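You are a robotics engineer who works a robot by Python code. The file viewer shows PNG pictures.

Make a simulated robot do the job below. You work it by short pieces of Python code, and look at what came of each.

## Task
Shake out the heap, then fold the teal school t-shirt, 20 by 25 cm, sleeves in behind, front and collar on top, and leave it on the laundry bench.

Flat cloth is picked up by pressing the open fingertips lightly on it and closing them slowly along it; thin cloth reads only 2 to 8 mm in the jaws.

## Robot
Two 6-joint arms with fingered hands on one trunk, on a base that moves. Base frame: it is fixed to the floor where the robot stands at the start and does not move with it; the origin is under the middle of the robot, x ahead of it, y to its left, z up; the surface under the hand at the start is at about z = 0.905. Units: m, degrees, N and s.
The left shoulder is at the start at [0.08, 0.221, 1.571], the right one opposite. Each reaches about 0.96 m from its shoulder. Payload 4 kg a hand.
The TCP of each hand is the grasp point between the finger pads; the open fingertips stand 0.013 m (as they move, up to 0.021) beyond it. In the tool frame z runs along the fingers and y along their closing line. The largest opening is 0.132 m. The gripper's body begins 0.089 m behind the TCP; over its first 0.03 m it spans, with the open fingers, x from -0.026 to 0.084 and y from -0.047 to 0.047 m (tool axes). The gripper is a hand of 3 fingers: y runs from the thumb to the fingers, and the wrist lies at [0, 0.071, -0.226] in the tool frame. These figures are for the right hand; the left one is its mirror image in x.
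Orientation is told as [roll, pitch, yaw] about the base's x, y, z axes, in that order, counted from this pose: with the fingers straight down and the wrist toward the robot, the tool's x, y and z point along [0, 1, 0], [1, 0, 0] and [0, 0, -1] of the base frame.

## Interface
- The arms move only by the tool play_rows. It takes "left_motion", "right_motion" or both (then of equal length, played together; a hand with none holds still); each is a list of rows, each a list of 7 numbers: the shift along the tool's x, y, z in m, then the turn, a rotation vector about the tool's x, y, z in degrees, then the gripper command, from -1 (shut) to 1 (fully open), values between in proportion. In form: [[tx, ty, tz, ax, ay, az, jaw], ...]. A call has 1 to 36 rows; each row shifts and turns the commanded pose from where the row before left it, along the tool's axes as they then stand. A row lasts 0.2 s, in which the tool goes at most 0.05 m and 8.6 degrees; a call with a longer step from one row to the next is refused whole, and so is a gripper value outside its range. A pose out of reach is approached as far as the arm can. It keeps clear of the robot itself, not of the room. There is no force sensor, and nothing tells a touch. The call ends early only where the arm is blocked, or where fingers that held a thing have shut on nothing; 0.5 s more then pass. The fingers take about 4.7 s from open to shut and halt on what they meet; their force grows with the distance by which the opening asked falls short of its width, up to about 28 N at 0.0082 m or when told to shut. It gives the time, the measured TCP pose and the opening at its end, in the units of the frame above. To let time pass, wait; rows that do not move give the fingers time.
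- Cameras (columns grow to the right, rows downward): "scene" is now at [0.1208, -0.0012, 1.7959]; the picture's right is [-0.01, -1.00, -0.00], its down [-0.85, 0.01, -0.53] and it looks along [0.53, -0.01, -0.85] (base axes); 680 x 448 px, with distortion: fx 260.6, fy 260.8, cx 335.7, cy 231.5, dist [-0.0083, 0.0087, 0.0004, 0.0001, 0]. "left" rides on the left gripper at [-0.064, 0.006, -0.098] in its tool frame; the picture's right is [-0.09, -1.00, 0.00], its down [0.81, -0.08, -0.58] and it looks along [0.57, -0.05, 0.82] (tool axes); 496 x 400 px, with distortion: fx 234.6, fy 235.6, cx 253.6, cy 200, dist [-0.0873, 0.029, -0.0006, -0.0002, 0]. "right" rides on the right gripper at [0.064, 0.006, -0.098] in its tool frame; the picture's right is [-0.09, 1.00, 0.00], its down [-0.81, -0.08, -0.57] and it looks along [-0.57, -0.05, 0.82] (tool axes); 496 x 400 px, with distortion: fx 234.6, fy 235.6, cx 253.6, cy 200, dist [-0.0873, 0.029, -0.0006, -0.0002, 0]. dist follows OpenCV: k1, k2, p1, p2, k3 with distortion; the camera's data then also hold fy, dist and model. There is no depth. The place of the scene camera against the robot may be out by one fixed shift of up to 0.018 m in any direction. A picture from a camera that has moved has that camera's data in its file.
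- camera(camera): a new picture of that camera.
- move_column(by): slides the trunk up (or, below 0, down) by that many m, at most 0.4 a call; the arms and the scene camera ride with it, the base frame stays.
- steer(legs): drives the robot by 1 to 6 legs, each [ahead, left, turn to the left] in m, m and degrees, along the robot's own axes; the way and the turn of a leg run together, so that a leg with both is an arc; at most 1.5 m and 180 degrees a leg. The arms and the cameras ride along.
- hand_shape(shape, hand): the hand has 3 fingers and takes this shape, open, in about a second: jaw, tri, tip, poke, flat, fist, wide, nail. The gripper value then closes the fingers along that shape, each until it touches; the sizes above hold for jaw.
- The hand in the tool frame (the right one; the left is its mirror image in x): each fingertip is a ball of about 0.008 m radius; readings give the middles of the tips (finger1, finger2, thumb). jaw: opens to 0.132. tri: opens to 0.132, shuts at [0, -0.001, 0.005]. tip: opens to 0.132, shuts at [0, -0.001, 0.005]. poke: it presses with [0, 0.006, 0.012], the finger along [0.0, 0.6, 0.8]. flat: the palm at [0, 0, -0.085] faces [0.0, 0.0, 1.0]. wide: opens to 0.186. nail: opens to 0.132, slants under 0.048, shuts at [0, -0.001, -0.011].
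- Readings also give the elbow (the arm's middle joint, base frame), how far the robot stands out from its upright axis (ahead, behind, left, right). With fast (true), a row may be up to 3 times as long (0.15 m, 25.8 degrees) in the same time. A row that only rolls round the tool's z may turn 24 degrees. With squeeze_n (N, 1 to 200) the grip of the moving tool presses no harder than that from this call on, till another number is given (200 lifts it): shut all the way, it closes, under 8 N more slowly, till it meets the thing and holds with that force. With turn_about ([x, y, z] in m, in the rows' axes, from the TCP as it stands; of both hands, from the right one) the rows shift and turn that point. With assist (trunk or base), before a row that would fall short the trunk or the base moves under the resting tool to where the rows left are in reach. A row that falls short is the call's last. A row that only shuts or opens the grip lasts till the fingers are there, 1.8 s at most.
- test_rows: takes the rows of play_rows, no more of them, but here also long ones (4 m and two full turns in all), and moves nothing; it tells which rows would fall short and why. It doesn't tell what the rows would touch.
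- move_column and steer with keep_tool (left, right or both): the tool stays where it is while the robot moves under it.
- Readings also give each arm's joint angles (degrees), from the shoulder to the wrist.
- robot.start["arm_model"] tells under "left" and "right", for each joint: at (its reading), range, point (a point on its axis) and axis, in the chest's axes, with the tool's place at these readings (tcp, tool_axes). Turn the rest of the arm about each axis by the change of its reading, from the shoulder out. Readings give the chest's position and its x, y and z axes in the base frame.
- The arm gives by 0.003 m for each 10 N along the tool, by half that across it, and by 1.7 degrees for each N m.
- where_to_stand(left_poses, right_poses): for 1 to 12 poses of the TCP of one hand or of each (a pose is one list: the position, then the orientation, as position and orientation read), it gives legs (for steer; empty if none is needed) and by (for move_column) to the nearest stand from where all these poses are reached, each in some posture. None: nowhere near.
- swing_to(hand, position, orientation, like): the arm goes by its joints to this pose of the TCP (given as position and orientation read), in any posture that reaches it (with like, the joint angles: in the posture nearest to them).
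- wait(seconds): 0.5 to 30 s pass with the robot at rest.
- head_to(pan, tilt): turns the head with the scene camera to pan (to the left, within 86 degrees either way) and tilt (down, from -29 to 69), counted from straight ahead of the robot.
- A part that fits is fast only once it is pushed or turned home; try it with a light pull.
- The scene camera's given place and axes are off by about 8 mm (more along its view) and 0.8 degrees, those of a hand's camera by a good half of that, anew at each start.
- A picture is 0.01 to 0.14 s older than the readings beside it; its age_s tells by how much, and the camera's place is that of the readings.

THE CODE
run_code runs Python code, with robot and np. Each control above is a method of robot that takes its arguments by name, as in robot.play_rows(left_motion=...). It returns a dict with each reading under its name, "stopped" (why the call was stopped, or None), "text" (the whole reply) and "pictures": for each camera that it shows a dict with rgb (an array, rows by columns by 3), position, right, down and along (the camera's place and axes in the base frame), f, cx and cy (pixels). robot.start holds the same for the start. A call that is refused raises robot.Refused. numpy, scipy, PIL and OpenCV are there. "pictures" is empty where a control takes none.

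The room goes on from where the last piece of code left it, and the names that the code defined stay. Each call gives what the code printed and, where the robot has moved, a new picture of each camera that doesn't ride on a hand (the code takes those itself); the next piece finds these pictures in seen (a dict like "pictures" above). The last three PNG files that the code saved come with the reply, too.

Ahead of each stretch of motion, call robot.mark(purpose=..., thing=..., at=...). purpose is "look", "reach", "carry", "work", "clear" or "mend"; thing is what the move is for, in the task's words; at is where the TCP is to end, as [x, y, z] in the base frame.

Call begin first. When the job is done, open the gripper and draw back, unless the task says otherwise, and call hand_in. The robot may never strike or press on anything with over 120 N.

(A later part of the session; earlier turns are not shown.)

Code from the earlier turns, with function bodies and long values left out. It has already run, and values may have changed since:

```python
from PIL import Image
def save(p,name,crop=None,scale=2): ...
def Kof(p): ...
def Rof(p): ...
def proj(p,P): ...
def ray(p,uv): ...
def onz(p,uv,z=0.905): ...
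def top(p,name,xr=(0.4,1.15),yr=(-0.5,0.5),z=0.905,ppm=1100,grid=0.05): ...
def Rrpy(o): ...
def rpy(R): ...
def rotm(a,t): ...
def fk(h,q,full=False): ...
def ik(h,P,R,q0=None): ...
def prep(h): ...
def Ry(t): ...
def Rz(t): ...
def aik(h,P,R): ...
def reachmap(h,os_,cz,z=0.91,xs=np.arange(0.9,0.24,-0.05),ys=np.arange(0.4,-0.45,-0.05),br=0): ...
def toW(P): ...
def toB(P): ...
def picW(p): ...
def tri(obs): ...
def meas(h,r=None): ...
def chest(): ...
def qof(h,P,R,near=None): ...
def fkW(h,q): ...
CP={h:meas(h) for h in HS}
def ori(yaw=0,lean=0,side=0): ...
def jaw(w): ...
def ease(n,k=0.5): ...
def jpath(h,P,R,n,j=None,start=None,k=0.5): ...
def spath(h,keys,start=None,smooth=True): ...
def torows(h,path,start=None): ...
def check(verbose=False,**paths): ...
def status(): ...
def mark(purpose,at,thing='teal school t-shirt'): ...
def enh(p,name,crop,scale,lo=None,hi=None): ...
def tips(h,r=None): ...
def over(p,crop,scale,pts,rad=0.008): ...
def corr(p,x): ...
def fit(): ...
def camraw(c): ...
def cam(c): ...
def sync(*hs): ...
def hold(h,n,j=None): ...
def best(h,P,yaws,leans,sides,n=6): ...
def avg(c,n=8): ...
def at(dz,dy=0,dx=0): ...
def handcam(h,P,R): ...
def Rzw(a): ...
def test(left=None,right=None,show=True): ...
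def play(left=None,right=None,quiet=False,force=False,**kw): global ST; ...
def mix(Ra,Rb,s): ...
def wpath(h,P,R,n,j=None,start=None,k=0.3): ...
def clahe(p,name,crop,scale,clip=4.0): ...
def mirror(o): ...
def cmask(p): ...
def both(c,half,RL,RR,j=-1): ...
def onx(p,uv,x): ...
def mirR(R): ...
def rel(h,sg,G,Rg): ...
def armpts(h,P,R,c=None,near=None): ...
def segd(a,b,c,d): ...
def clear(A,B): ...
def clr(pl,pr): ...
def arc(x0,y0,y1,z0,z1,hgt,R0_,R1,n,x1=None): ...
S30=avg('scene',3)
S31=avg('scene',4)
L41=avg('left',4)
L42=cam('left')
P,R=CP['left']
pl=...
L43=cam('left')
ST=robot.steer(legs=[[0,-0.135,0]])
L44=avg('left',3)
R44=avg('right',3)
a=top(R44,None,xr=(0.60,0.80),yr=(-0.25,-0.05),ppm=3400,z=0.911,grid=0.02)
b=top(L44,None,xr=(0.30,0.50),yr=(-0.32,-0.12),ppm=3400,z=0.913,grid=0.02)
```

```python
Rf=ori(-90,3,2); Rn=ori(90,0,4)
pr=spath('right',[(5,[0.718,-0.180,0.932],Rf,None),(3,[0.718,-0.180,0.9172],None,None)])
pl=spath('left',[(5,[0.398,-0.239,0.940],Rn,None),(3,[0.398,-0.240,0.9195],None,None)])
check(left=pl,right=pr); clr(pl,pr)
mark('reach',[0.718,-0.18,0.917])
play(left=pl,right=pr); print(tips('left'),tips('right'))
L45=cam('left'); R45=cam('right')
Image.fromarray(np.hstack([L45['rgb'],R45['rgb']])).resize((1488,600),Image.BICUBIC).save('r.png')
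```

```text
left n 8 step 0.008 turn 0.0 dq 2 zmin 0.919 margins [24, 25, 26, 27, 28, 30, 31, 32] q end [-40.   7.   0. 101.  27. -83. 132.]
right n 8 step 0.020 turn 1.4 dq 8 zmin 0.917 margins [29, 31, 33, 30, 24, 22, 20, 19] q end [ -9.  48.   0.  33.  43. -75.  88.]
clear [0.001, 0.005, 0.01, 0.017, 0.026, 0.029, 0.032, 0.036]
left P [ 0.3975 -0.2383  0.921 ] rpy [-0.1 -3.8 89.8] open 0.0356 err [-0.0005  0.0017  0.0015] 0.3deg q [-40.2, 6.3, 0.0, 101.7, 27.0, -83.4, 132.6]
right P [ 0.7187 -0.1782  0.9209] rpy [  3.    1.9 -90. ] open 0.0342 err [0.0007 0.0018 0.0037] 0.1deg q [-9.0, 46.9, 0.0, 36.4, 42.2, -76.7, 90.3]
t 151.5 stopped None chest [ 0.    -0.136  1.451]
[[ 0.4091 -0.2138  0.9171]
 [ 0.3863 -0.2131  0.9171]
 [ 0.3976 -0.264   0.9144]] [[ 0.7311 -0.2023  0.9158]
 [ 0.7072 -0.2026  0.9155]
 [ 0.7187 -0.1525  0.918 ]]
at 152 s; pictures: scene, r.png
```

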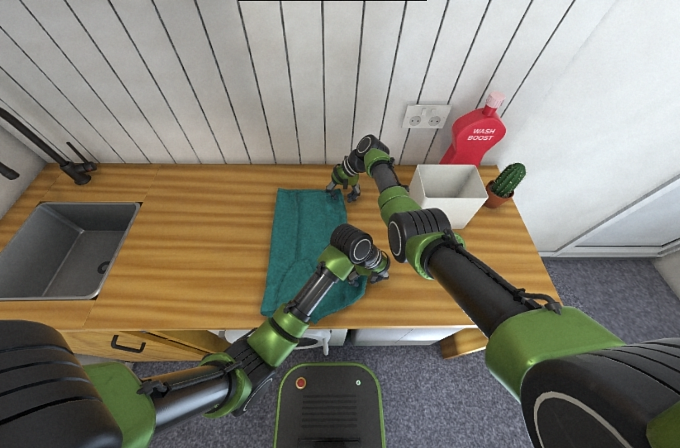

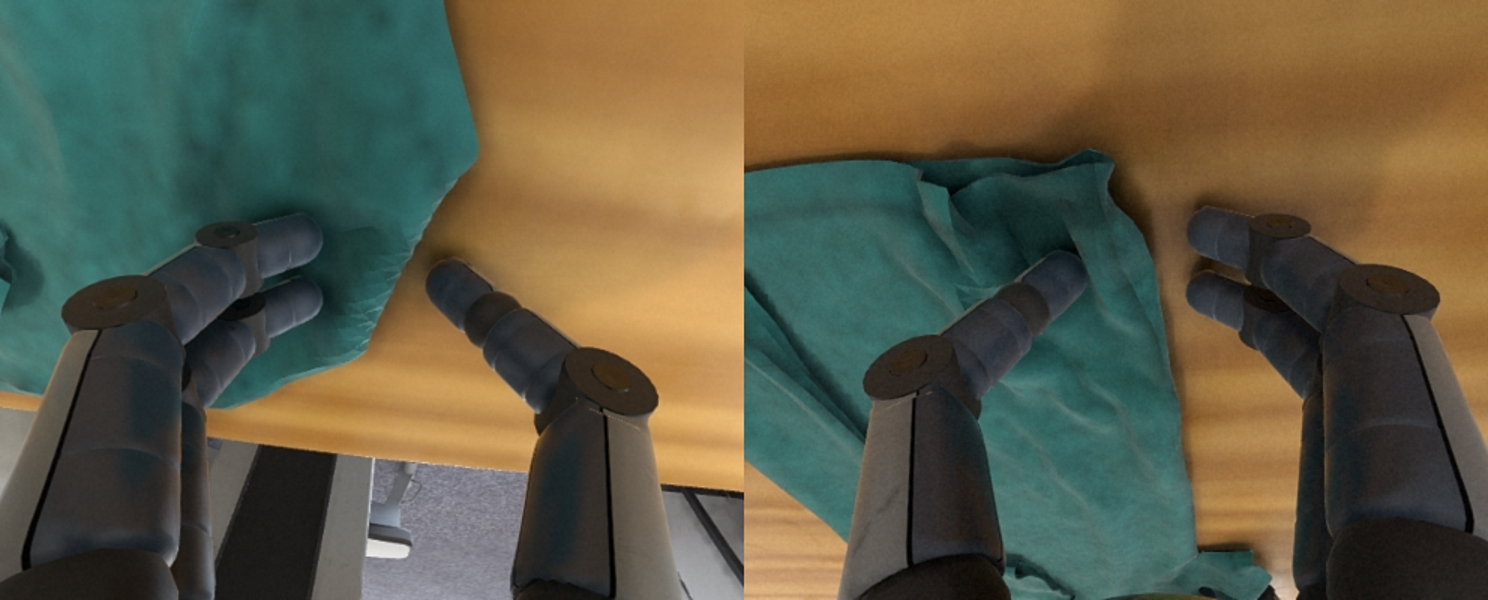

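```python
pr=[(p,r,-1) for p,r,j in spath('right',[(6,[0.718,-0.180,0.918],None,None)])]
pl=[(p,r,-1) for p,r,j in spath('left',[(2,[0.398,-0.236,0.9185],None,None),(4,[0.398,-0.226,0.9185],None,None)])]
pl+=pl[-1:]; pr+=pr[-1:]
mark('work',[0.718,-0.18,0.918])
play(left=pl,right=pr); print(ST['left_fingertips'],ST['right_fingertips'])
L46=cam('left'); R46=cam('right')
AL=arc(0.398,-0.226,-0.056,0.922,0.937,0.058,CP['left'][1],ori(90,0,-18),14)
AR=spath('right',[(2,[0.719,-0.180,0.934],ori(-90,4,2),-1),(4,[0.719,-0.148,0.955],ori(-90,8,-2),-1)])
check(left=AL,right=AR); clr(AL,AR)
mark('work',[0.719,-0.10,0.93])
play(left=AL[:6],right=AR); print(ST['left_fingertips'],ST['right_fingertips'])
L47=cam('left'); R47=cam('right')
Image.fromarray(np.vstack([np.hstack([L46['rgb'],R46['rgb']])[:300],np.hstack([L47['rgb'],R47['rgb']])[:340]])).resize((1488,960),Image.BICUBIC).save('r.png')
```

```text
left P [ 0.3978 -0.2239  0.9224] rpy [-0.2 -3.8 89.8] open 0.0 err [-0.0002  0.0021  0.0039] 0.4deg q [-38.7, 5.0, 0.0, 103.4, 27.5, -84.5, 131.6]
right P [ 0.7193 -0.1774  0.9217] rpy [  3.2   2.2 -89.9] open 0.0 err [0.0013 0.0026 0.0037] 0.3deg q [-9.0, 46.9, 0.0, 36.5, 42.4, -76.6, 90.1]
t 153.5 stopped None chest [-0.    -0.135  1.451]
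[[-0.0117, 0.0086, 0.0063], [0.0117, 0.0077, 0.0073], [-0.0001, -0.0069, 0.0062]] [[0.0111, 0.0053, 0.0079], [-0.0118, 0.0093, 0.0062], [0.0002, -0.0086, 0.0049]]
left n 14 step 0.019 turn 2.4 dq 4 zmin 0.935 margins [28, 27, 25, 23, 22, 21, 20, 19, 18, 17, 17, 16, 16, 17] q end [ -1.  -8.   0. 114.  59. -97. 104.]
right n 6 step 0.013 turn 1.4 dq 4 zmin 0.927 margins [22, 25, 29, 32, 33, 34] q end [-13.  44.   0.  48.  36. -77.  97.]
clear [0.042, 0.041, 0.04, 0.043, 0.047, 0.054, 0.073, 0.093, 0.114, 0.135, 0.154, 0.17, 0.182, 0.19]
left P [ 0.3982 -0.158   0.9845] rpy [-0.   4.7 89.8] open 0.0 err [0.0002 0.0019 0.0001] 0.2deg q [-26.0, -0.6, 0.0, 118.9, 39.4, -93.9, 127.3]
right P [ 0.7186 -0.1459  0.9544] rpy [  8.1  -2.1 -89.9] open 0.0 err [-0.0004  0.0021 -0.0006] 0.2deg q [-13.6, 42.1, 0.0, 51.6, 35.7, -78.4, 97.9]
t 156.1 stopped None chest [ 0.002 -0.135  1.451]
[[-0.0112, 0.0063, 0.0045], [0.0121, 0.007, 0.0063], [-0.0006, -0.0053, 0.0048]] [[0.012, 0.0029, 0.006], [-0.0116, 0.0037, 0.005], [0.0003, -0.0066, 0.0038]]
at 156 s; pictures: scene, r.png
```

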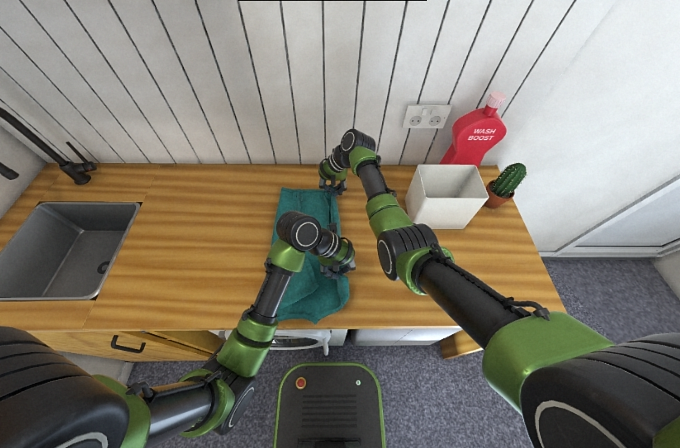

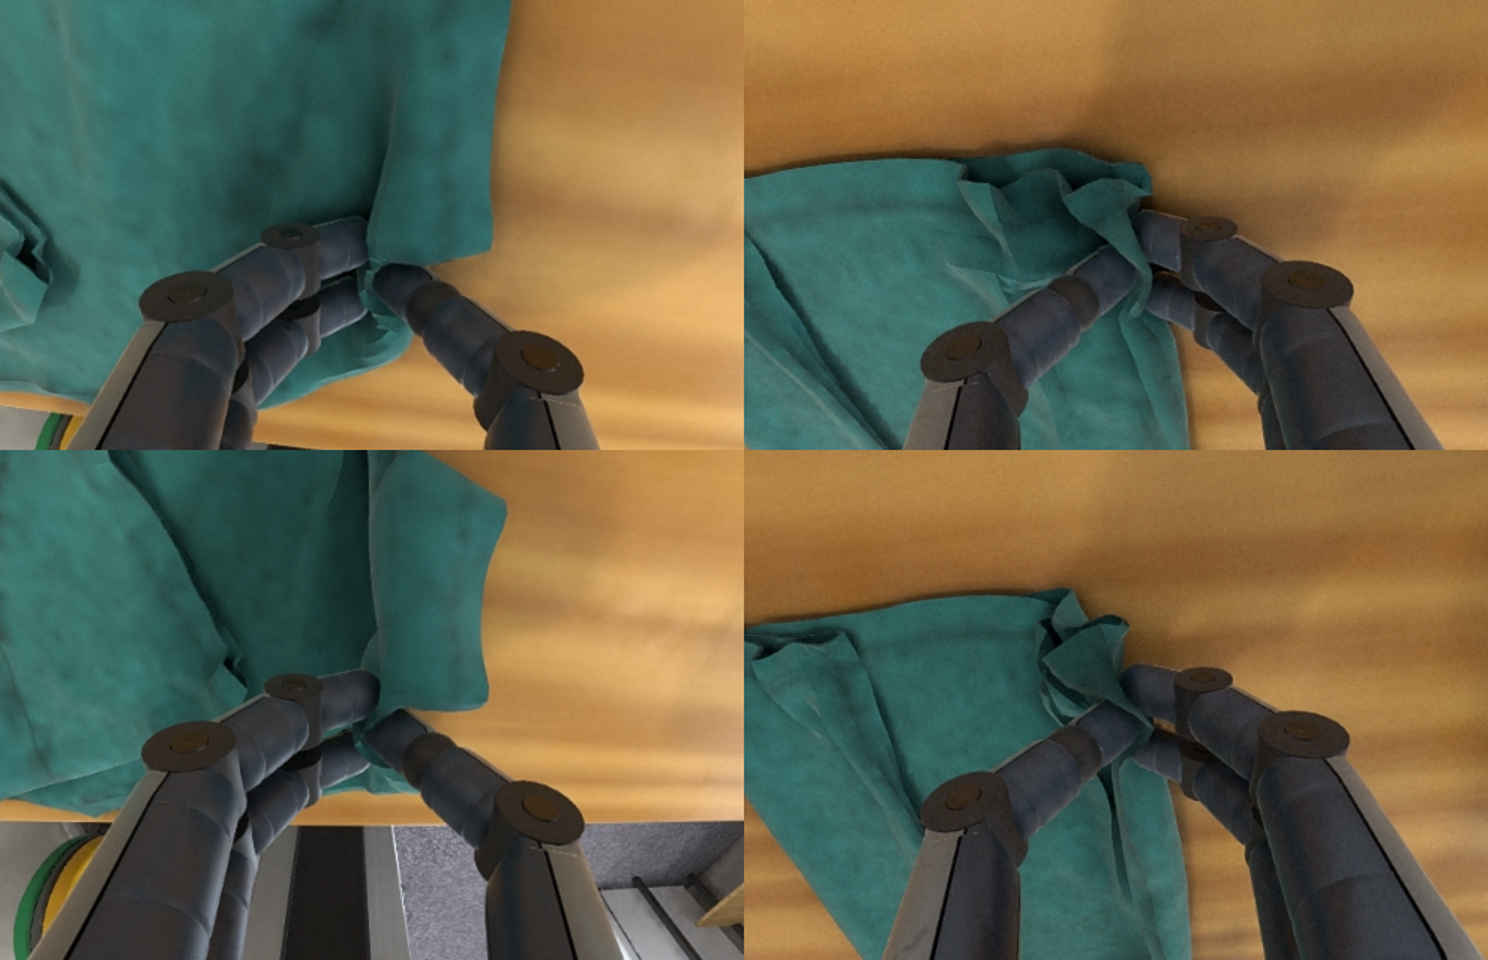

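```python
S33=avg('scene',4); R47=avg('right',3)
a=top(S33,None,xr=(0.24,0.82),yr=(-0.28,0.12),ppm=1600,z=0.912,grid=0.05)
b=top(R47,None,xr=(0.24,0.82),yr=(-0.28,0.12),ppm=1600,z=0.912,grid=0.05)
Image.fromarray(np.hstack([a,b])).save('t.png')
enh(R47,'r.png',(120,70,340,330),4)
```

```text
at 156 s; pictures: t.png, r.png
```

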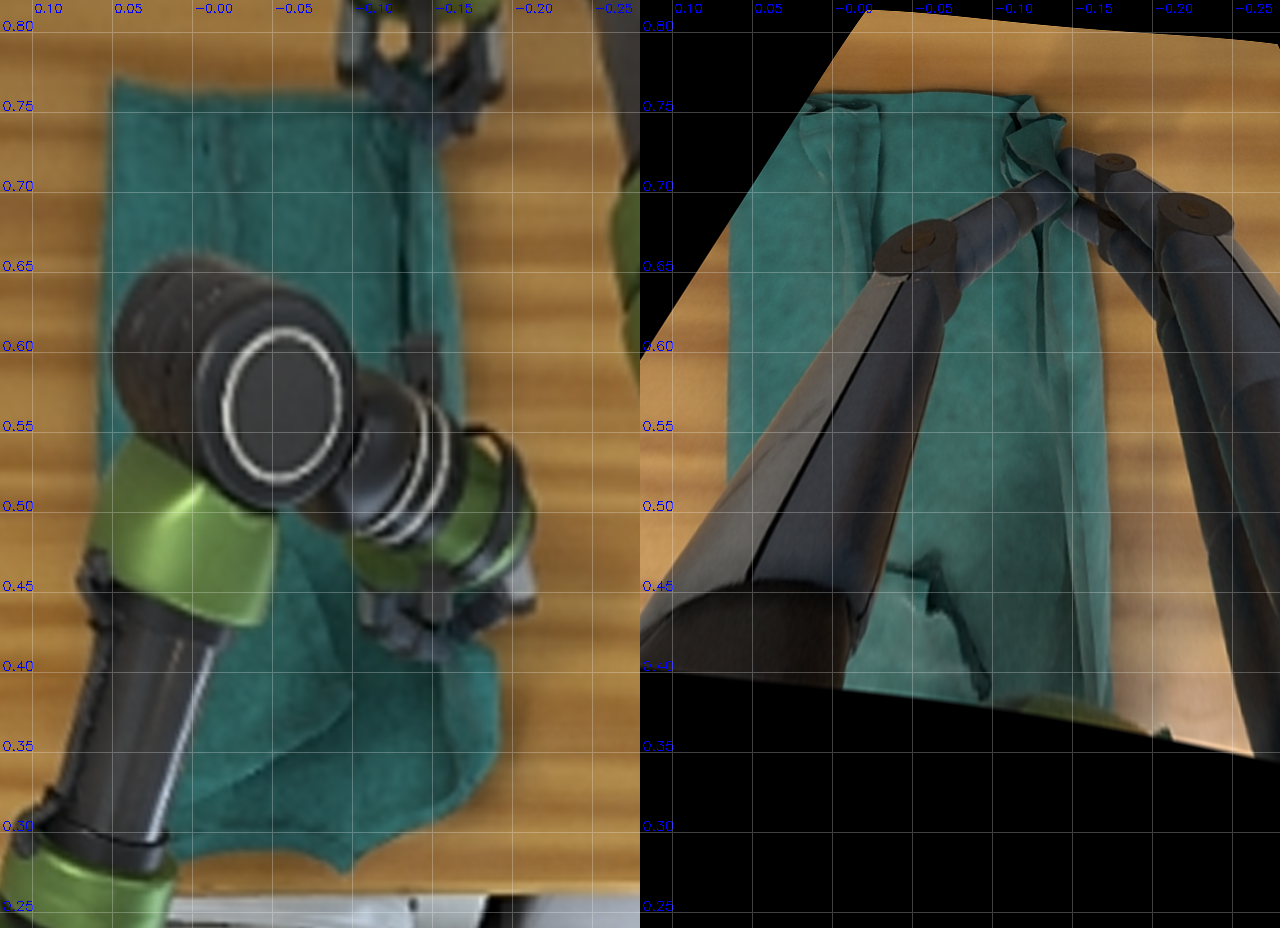

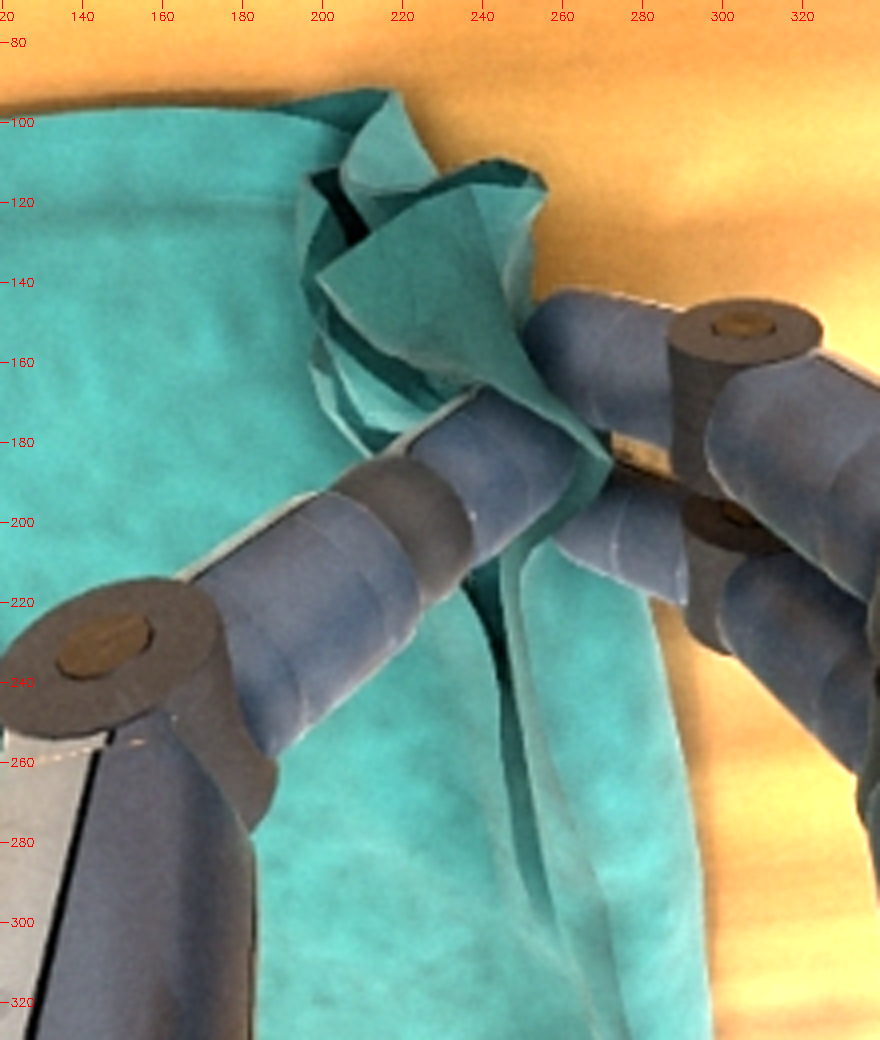

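```python
AR2=spath('right',[(3,[0.719,-0.130,0.952],ori(-90,10,-5),-1),(5,[0.719,-0.107,0.931],ori(-90,12,-8),-1)])
AL2=AL[6:]
check(left=AL2,right=AR2); clr(AL2,AR2)
play(left=AL2,right=AR2); print(ST['left_fingertips'],ST['right_fingertips'])
L48=cam('left'); R48=avg('right',3); S34=avg('scene',3)
Image.fromarray(np.hstack([L48['rgb'],R48['rgb']])).resize((1488,600),Image.BICUBIC).save('r.png')
a=top(S34,None,xr=(0.24,0.82),yr=(-0.28,0.12),ppm=1600,z=0.912,grid=0.05)
b=top(R48,None,xr=(0.24,0.82),yr=(-0.28,0.12),ppm=1600,z=0.912,grid=0.05)
Image.fromarray(np.hstack([a,b])).save('t.png')
```

```text
left n 8 step 0.019 turn 2.4 dq 4 zmin 0.937 margins [20, 19, 18, 17, 17, 16, 16, 17] q end [ -1.  -8.   0. 114.  59. -97. 104.]
right n 8 step 0.007 turn 1.2 dq 3 zmin 0.931 margins [36, 35, 35, 35, 34, 32, 31, 29] q end [-19.  45.   0.  43.  29. -69.  98.]
clear [0.066, 0.081, 0.097, 0.113, 0.126, 0.138, 0.146, 0.15]
left P [ 0.3981 -0.0536  0.9371] rpy [ 0.2 17.9 89.9] open 0.0 err [0.0001 0.0024 0.0001] 0.3deg q [-0.6, -9.0, 0.0, 114.8, 58.8, -98.0, 103.7]
right P [ 0.7181 -0.1048  0.9309] rpy [ 12.   -8.1 -89.8] open 0.0 err [-0.0009  0.0022 -0.0001] 0.2deg q [-19.7, 43.5, 0.0, 45.5, 28.4, -69.9, 99.0]
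t 158.7 stopped None chest [ 0.002 -0.134  1.451]
[[-0.0112, 0.0063, 0.0045], [0.0121, 0.007, 0.0063], [-0.0006, -0.0053, 0.0048]] [[0.012, 0.0029, 0.006], [-0.0116, 0.0037, 0.005], [0.0003, -0.0066, 0.0038]]
at 159 s; pictures: scene, r.png, t.png
```

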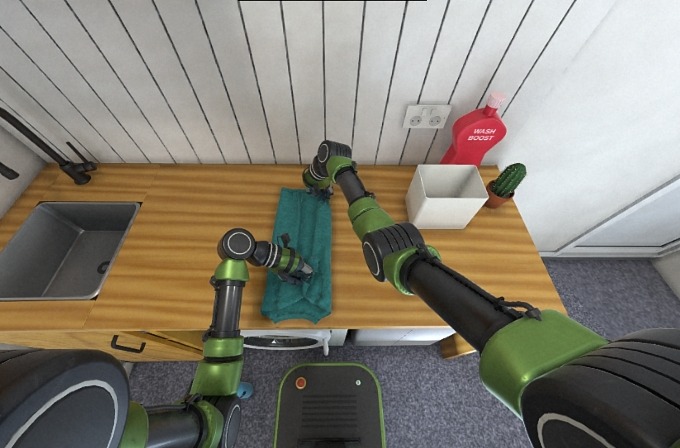

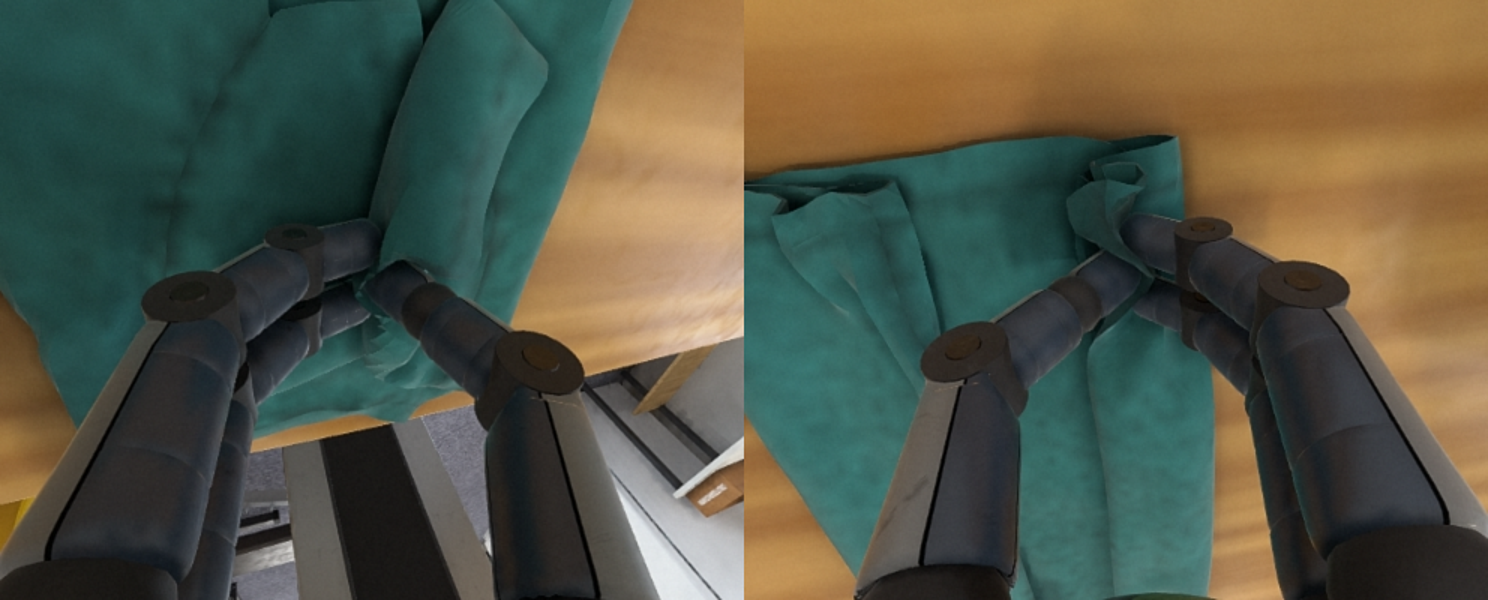

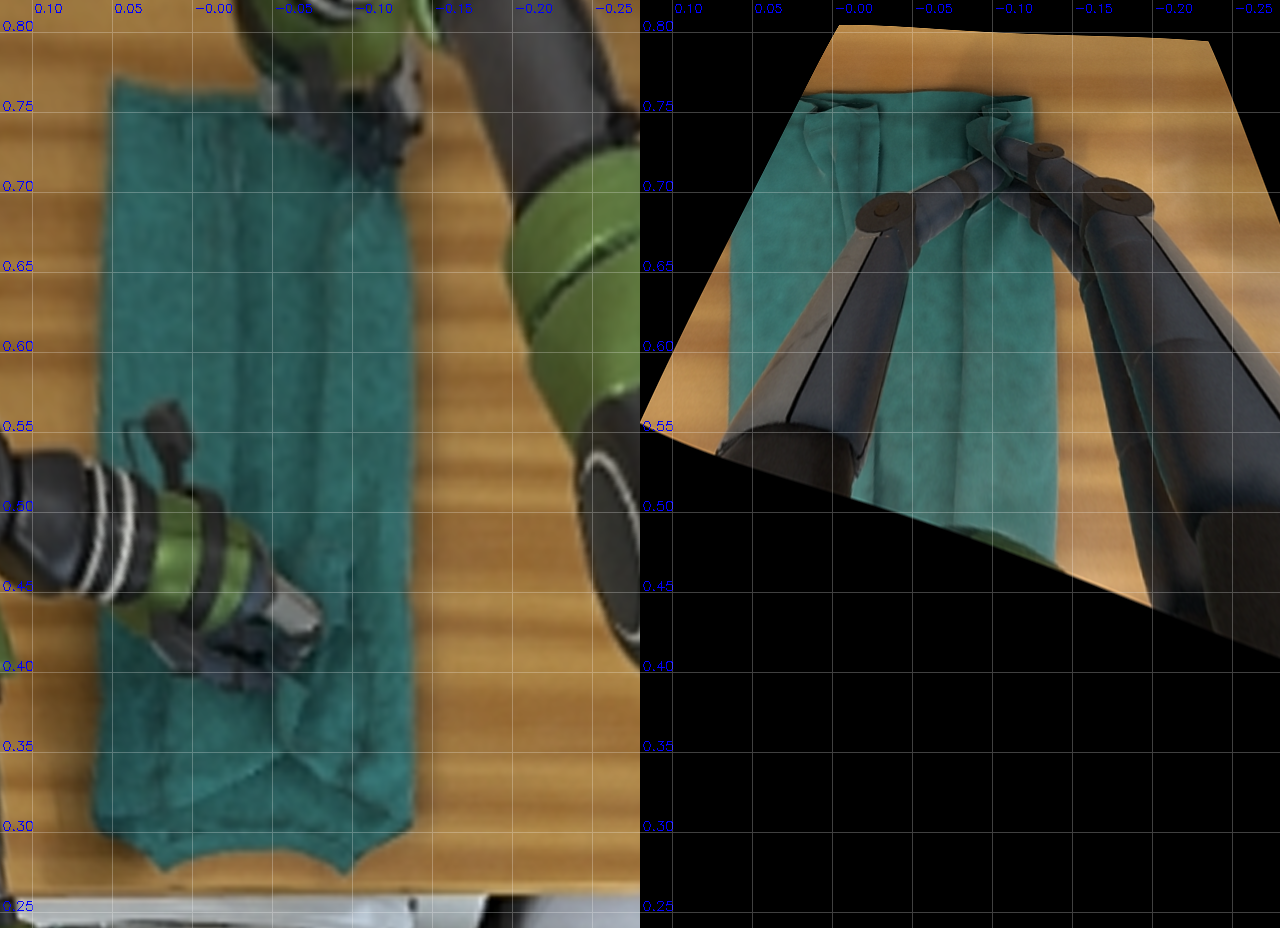

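```python
Pl,Rl=CP['left']; Pr,Rr=CP['right']
pr=spath('right',[(5,Pr+[0,0.016,0.002],None,None),(3,Pr+[-0.005,0.02,0.04],None,None),(6,[0.62,-0.19,1.02],ori(-90,12,0),None)]); pr=[(p,r,jaw(0.034)) for p,r,j in pr]
pl=spath('left',[(5,Pl+[0,0.015,0.003],None,None),(3,Pl+[0.0,0.024,0.035],None,None),(6,[0.41,-0.06,0.98],ori(90,0,-4),None)]); pl=[(p,r,jaw(0.034)) for p,r,j in pl]
check(left=pl,right=pr); clr(pl,pr)
mark('clear',pr[-1][0])
play(left=pl,right=pr)
L49=avg('left',3); R49=avg('right',3); S35=avg('scene',3)
Image.fromarray(np.hstack([L49['rgb'],R49['rgb']])).resize((1488,600),Image.BICUBIC).save('r.png')
a=top(S35,None,xr=(0.24,0.82),yr=(-0.2,0.12),ppm=1500,z=0.912,grid=0.05)
b=top(L49,None,xr=(0.28,0.50),yr=(-0.16,0.04),ppm=3950,z=0.924,grid=0.02)
Image.fromarray(np.hstack([a[:865],b[:865]])).save('t.png')
```

```text
left n 14 step 0.015 turn 2.3 dq 3 zmin 0.937 margins [17, 16, 16, 15, 15, 14, 12, 11, 11, 11, 11, 11, 11, 12] q end [ -10.   -3.    0.  121.   45. -103.  116.]
right n 14 step 0.037 turn 1.3 dq 8 zmin 0.931 margins [28, 28, 27, 27, 26, 28, 33, 36, 38, 35, 31, 27, 23, 20] q end [-11.  23.   0.  93.  37. -95. 107.]
clear [0.151, 0.152, 0.153, 0.154, 0.155, 0.153, 0.15, 0.147, 0.144, 0.141, 0.14, 0.135, 0.126, 0.121]
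left P [ 0.4103 -0.0584  0.9804] rpy [ 0.   4.2 89.9] open 0.0349 err [0.0003 0.0016 0.0004] 0.2deg q [-10.0, -3.5, 0.0, 121.6, 44.8, -103.3, 116.4]
right P [ 0.6191 -0.1872  1.02  ] rpy [ 12.2  -0.1 -89.8] open 0.0353 err [-0.0009  0.0028  0.    ] 0.3deg q [-11.2, 22.5, 0.0, 94.8, 36.9, -95.2, 107.4]
t 162.3 stopped None chest [ 0.002 -0.135  1.451]
at 162 s; pictures: scene, r.png, t.png
```

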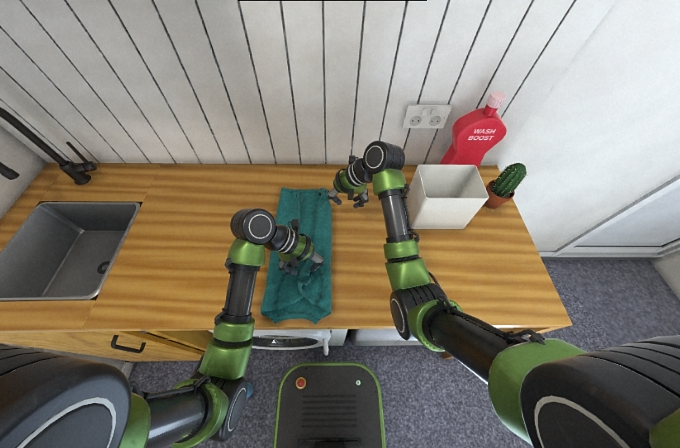

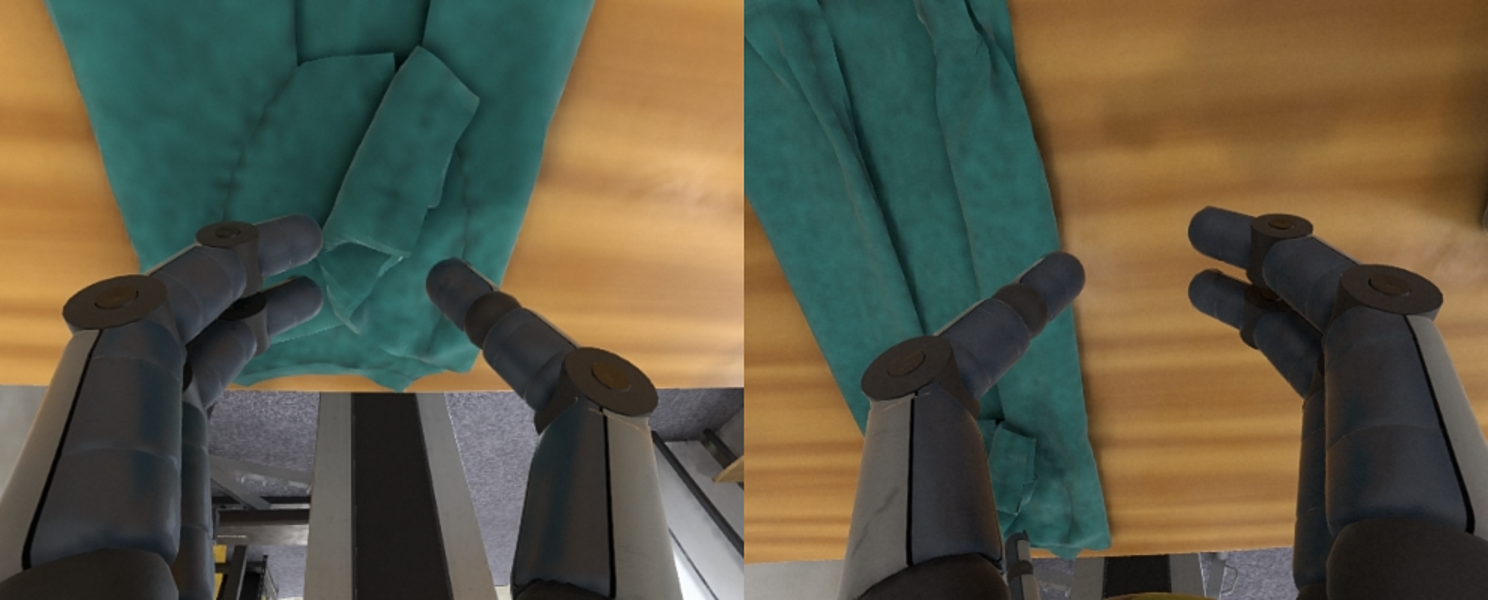

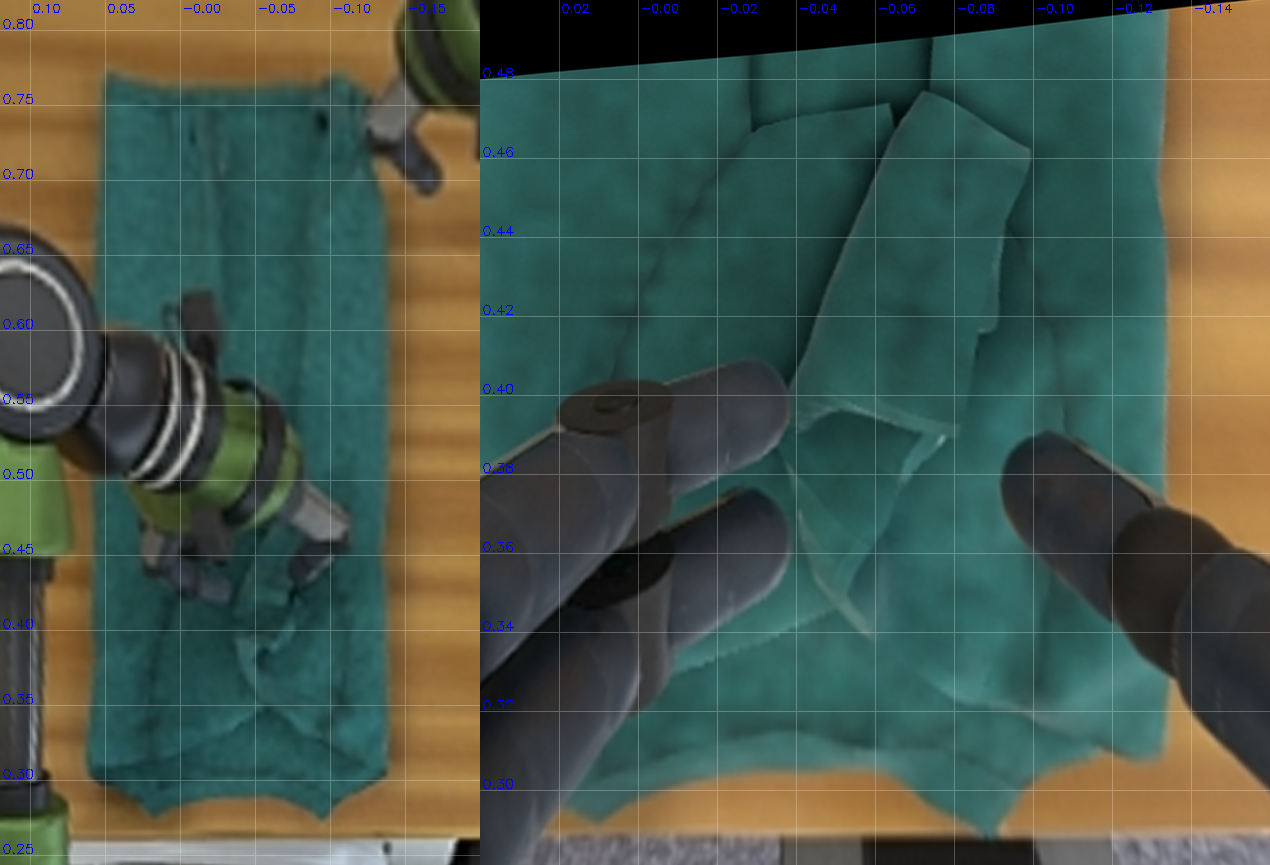

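```python
a=enh(L49,None,(190,15,340,240),4); b=enh(R49,None,(140,270,230,382),8)
Image.fromarray(np.hstack([a[:896],b[:896]])).save('l.png')
for a,b in [((319,66),(194,292)),((278,31),(171,281)),((273,171),(182,342)),((220,164),(166,338))]: print(tri([(L49,a),(R49,b)]))
```

```text
(array([ 0.462 , -0.0979,  0.9285]), [0.0002, 0.0002])
(array([ 0.4763, -0.0723,  0.9246]), [0.0004, 0.0004])
(array([ 0.4032, -0.076 ,  0.9494]), [0.0002, 0.0002])
(array([ 0.396 , -0.0458,  0.9355]), [0.0044, 0.0044])
at 162 s; pictures: l.png
```

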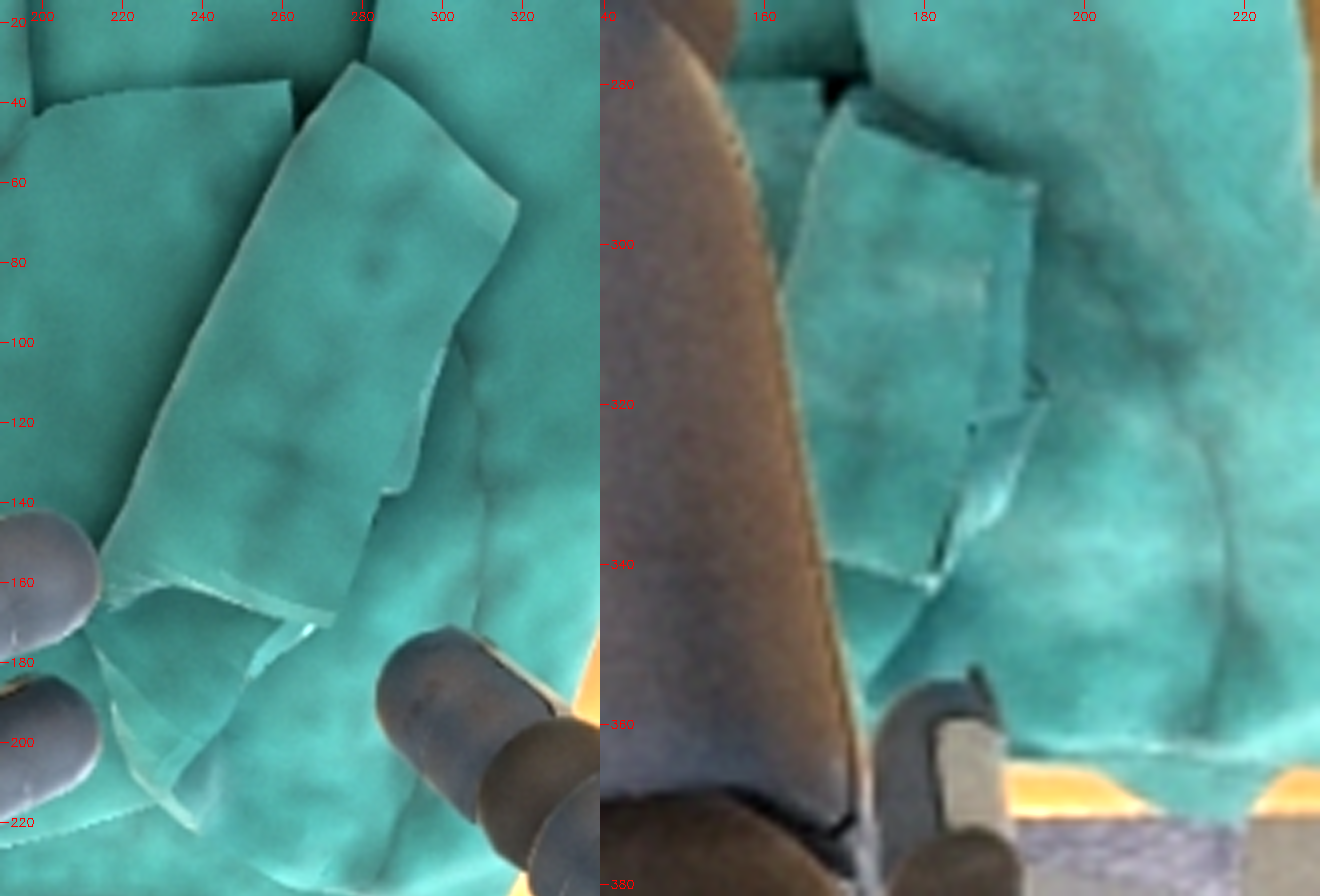

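```python
sync('left'); Rg=ori(90,0,9)
pl=spath('left',[(3,[0.408,-0.081,0.965],Rg,None),(3,[0.408,-0.082,0.9355],None,None)])
pl+=[(p,r,-1) for p,r,j in spath('left',[(6,[0.408,-0.071,0.936],None,None)],start=pl[-1])]; pl+=pl[-1:]
check(left=pl); clr(pl,[(*CP['right'],0)])
mark('work',[0.408,-0.071,0.936],thing='sleeve of the teal school t-shirt')
play(left=pl); print(ST['left_fingertips']); L50=cam('left')
pl=spath('left',[(4,[0.404,-0.045,0.968],ori(90,0,2),-1)])
play(left=pl); print(ST['left_fingertips']); L51=cam('left'); R51=avg('right',3); S36=avg('scene',3)
Image.fromarray(np.hstack([L50['rgb'],L51['rgb']])).resize((1488,600),Image.BICUBIC).save('l.png')
a=enh(R51,None,(130,260,260,385),6); b=top(S36,None,xr=(0.25,0.55),yr=(-0.18,0.10),ppm=2500,z=0.914,grid=0.05)
Image.fromarray(np.hstack([a[:748],b[:748]])).save('r.png')
```

```text
left n 13 step 0.012 turn 4.4 dq 5 zmin 0.935 margins [12, 12, 12, 13, 15, 16, 16, 16, 16, 16, 16, 15, 15] q end [-20.  -2.   0. 115.  29. -99. 118.]
clear [0.112, 0.104, 0.101, 0.104, 0.106, 0.108, 0.109, 0.11, 0.111, 0.112, 0.113, 0.114, 0.114]
left P [ 0.4074 -0.0714  0.9355] rpy [ 0.2 -8.9 89.8] open 0.0 err [-0.0006 -0.0004 -0.0005] 0.3deg q [-20.5, -2.8, 0.0, 115.3, 29.4, -99.4, 118.6]
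right P [ 0.6189 -0.1876  1.0202] rpy [ 12.2  -0.1 -89.8] open 0.0353 err [-0.0011  0.0024  0.0002] 0.3deg q [-11.3, 22.5, 0.0, 94.8, 36.9, -95.2, 107.5]
t 165.4 stopped None chest [ 0.001 -0.135  1.451]
[[-0.0121, 0.0068, 0.006], [0.0124, 0.0036, 0.006], [-0.0007, -0.0058, 0.0044]]
left P [ 0.4037 -0.0455  0.9678] rpy [-0.1 -2.2 90. ] open 0.0 err [-0.0003 -0.0005 -0.0002] 0.2deg q [-12.2, -4.5, 0.0, 121.7, 38.1, -104.1, 116.1]
right P [ 0.6188 -0.1874  1.0202] rpy [ 12.2  -0.1 -89.8] open 0.0353 err [-0.0012  0.0026  0.0002] 0.3deg q [-11.3, 22.5, 0.0, 94.8, 36.9, -95.2, 107.5]
t 166.7 stopped None chest [ 0.001 -0.135  1.451]
[[-0.0124, 0.0053, 0.006], [0.0112, 0.0023, 0.0065], [0.0001, -0.0049, 0.0054]]
at 167 s; pictures: scene, l.png, r.png
```

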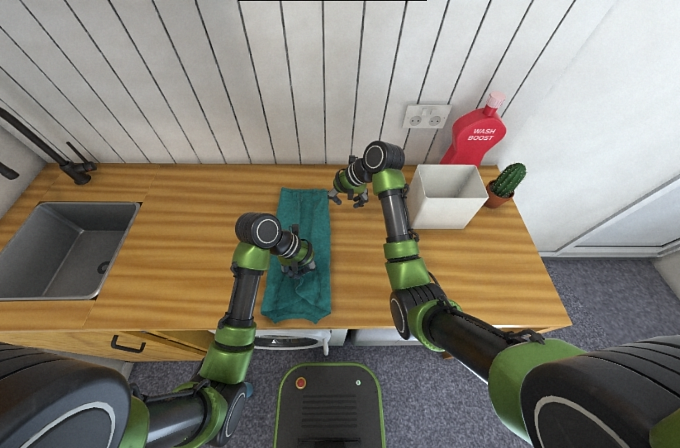

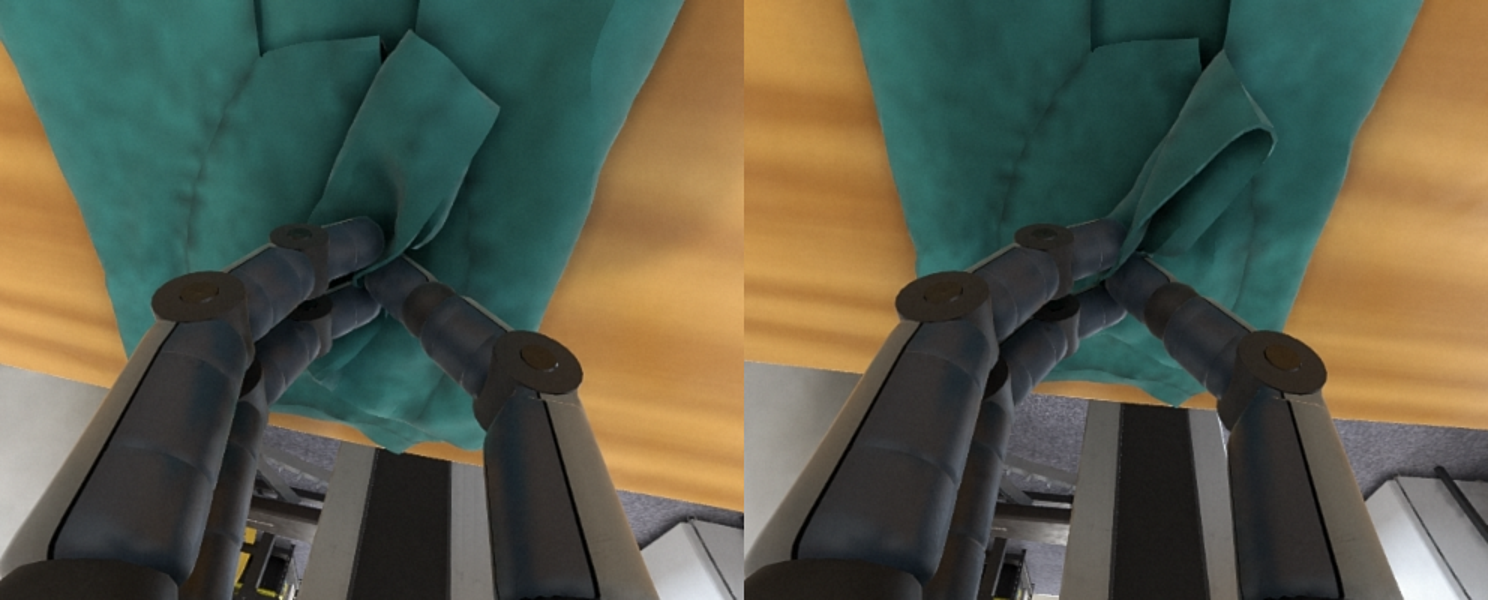

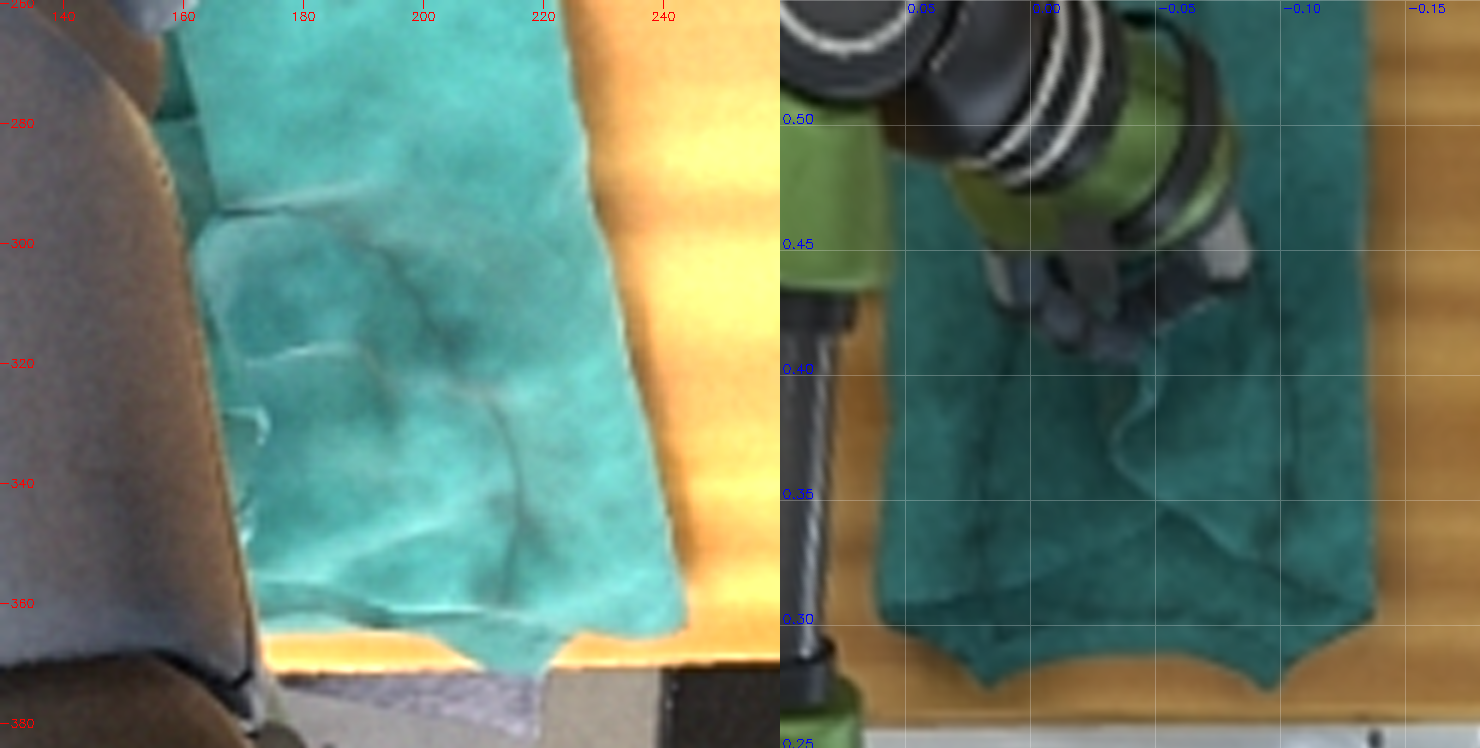

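```python
pl=spath('left',[(2,[0.399,-0.022,0.964],ori(90,0,-2),-1),(4,[0.392,0.003,0.934],ori(90,0,-10),-1)])
mark('work',[0.392,0.003,0.934],thing='sleeve of the teal school t-shirt')
play(left=pl); L52=cam('left')
P,R=CP['left']
pl=[(p,r,jaw(0.04)) for p,r,j in spath('left',[(5,P+[0,0.016,0.002],None,None),(4,[0.395,0.03,0.985],ori(90,4,-4),None)])]
check(left=pl)
mark('clear',pl[-1][0],thing='sleeve of the teal school t-shirt')
play(left=pl); L53=avg('left',3); S37=avg('scene',4)
Image.fromarray(np.hstack([L52['rgb'],L53['rgb']])).resize((1488,600),Image.BICUBIC).save('l.png')
a=top(S37,None,xr=(0.24,0.82),yr=(-0.2,0.12),ppm=1500,z=0.912,grid=0.05)
b=top(L53,None,xr=(0.26,0.48),yr=(-0.16,0.08),ppm=3950,z=0.918,grid=0.02)
Image.fromarray(np.hstack([a[:865],b[:865]])).save('t.png')
```

```text
left P [0.3912 0.0028 0.9341] rpy [-0.1 10.  90. ] open 0.0 err [-0.0008 -0.0002  0.0001] 0.1deg q [4.7, -9.6, 0.0, 117.8, 52.2, -104.9, 101.0]
right P [ 0.6189 -0.1873  1.0201] rpy [ 12.2  -0.2 -89.8] open 0.0353 err [-0.0011  0.0027  0.0001] 0.3deg q [-11.3, 22.6, 0.0, 94.7, 36.9, -95.2, 107.5]
t 168.6 stopped None chest [ 0.001 -0.135  1.451]
left n 9 step 0.018 turn 1.8 dq 3 zmin 0.934 margins [9, 9, 8, 8, 7, 7, 7, 5, 4] q end [   6.   -8.    0.  126.   48. -111.  104.]
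left P [0.3942 0.0297 0.9851] rpy [-4.1  3.9 89.9] open 0.0393 err [-0.0008 -0.0003  0.0001] 0.2deg q [5.6, -8.7, 0.0, 127.4, 48.1, -110.9, 104.1]
right P [ 0.6189 -0.1873  1.0202] rpy [ 12.2  -0.2 -89.8] open 0.0353 err [-0.0011  0.0027  0.0002] 0.3deg q [-11.3, 22.6, 0.0, 94.7, 36.9, -95.2, 107.5]
t 170.9 stopped None chest [ 0.001 -0.135  1.451]
at 171 s; pictures: scene, l.png, t.png
```

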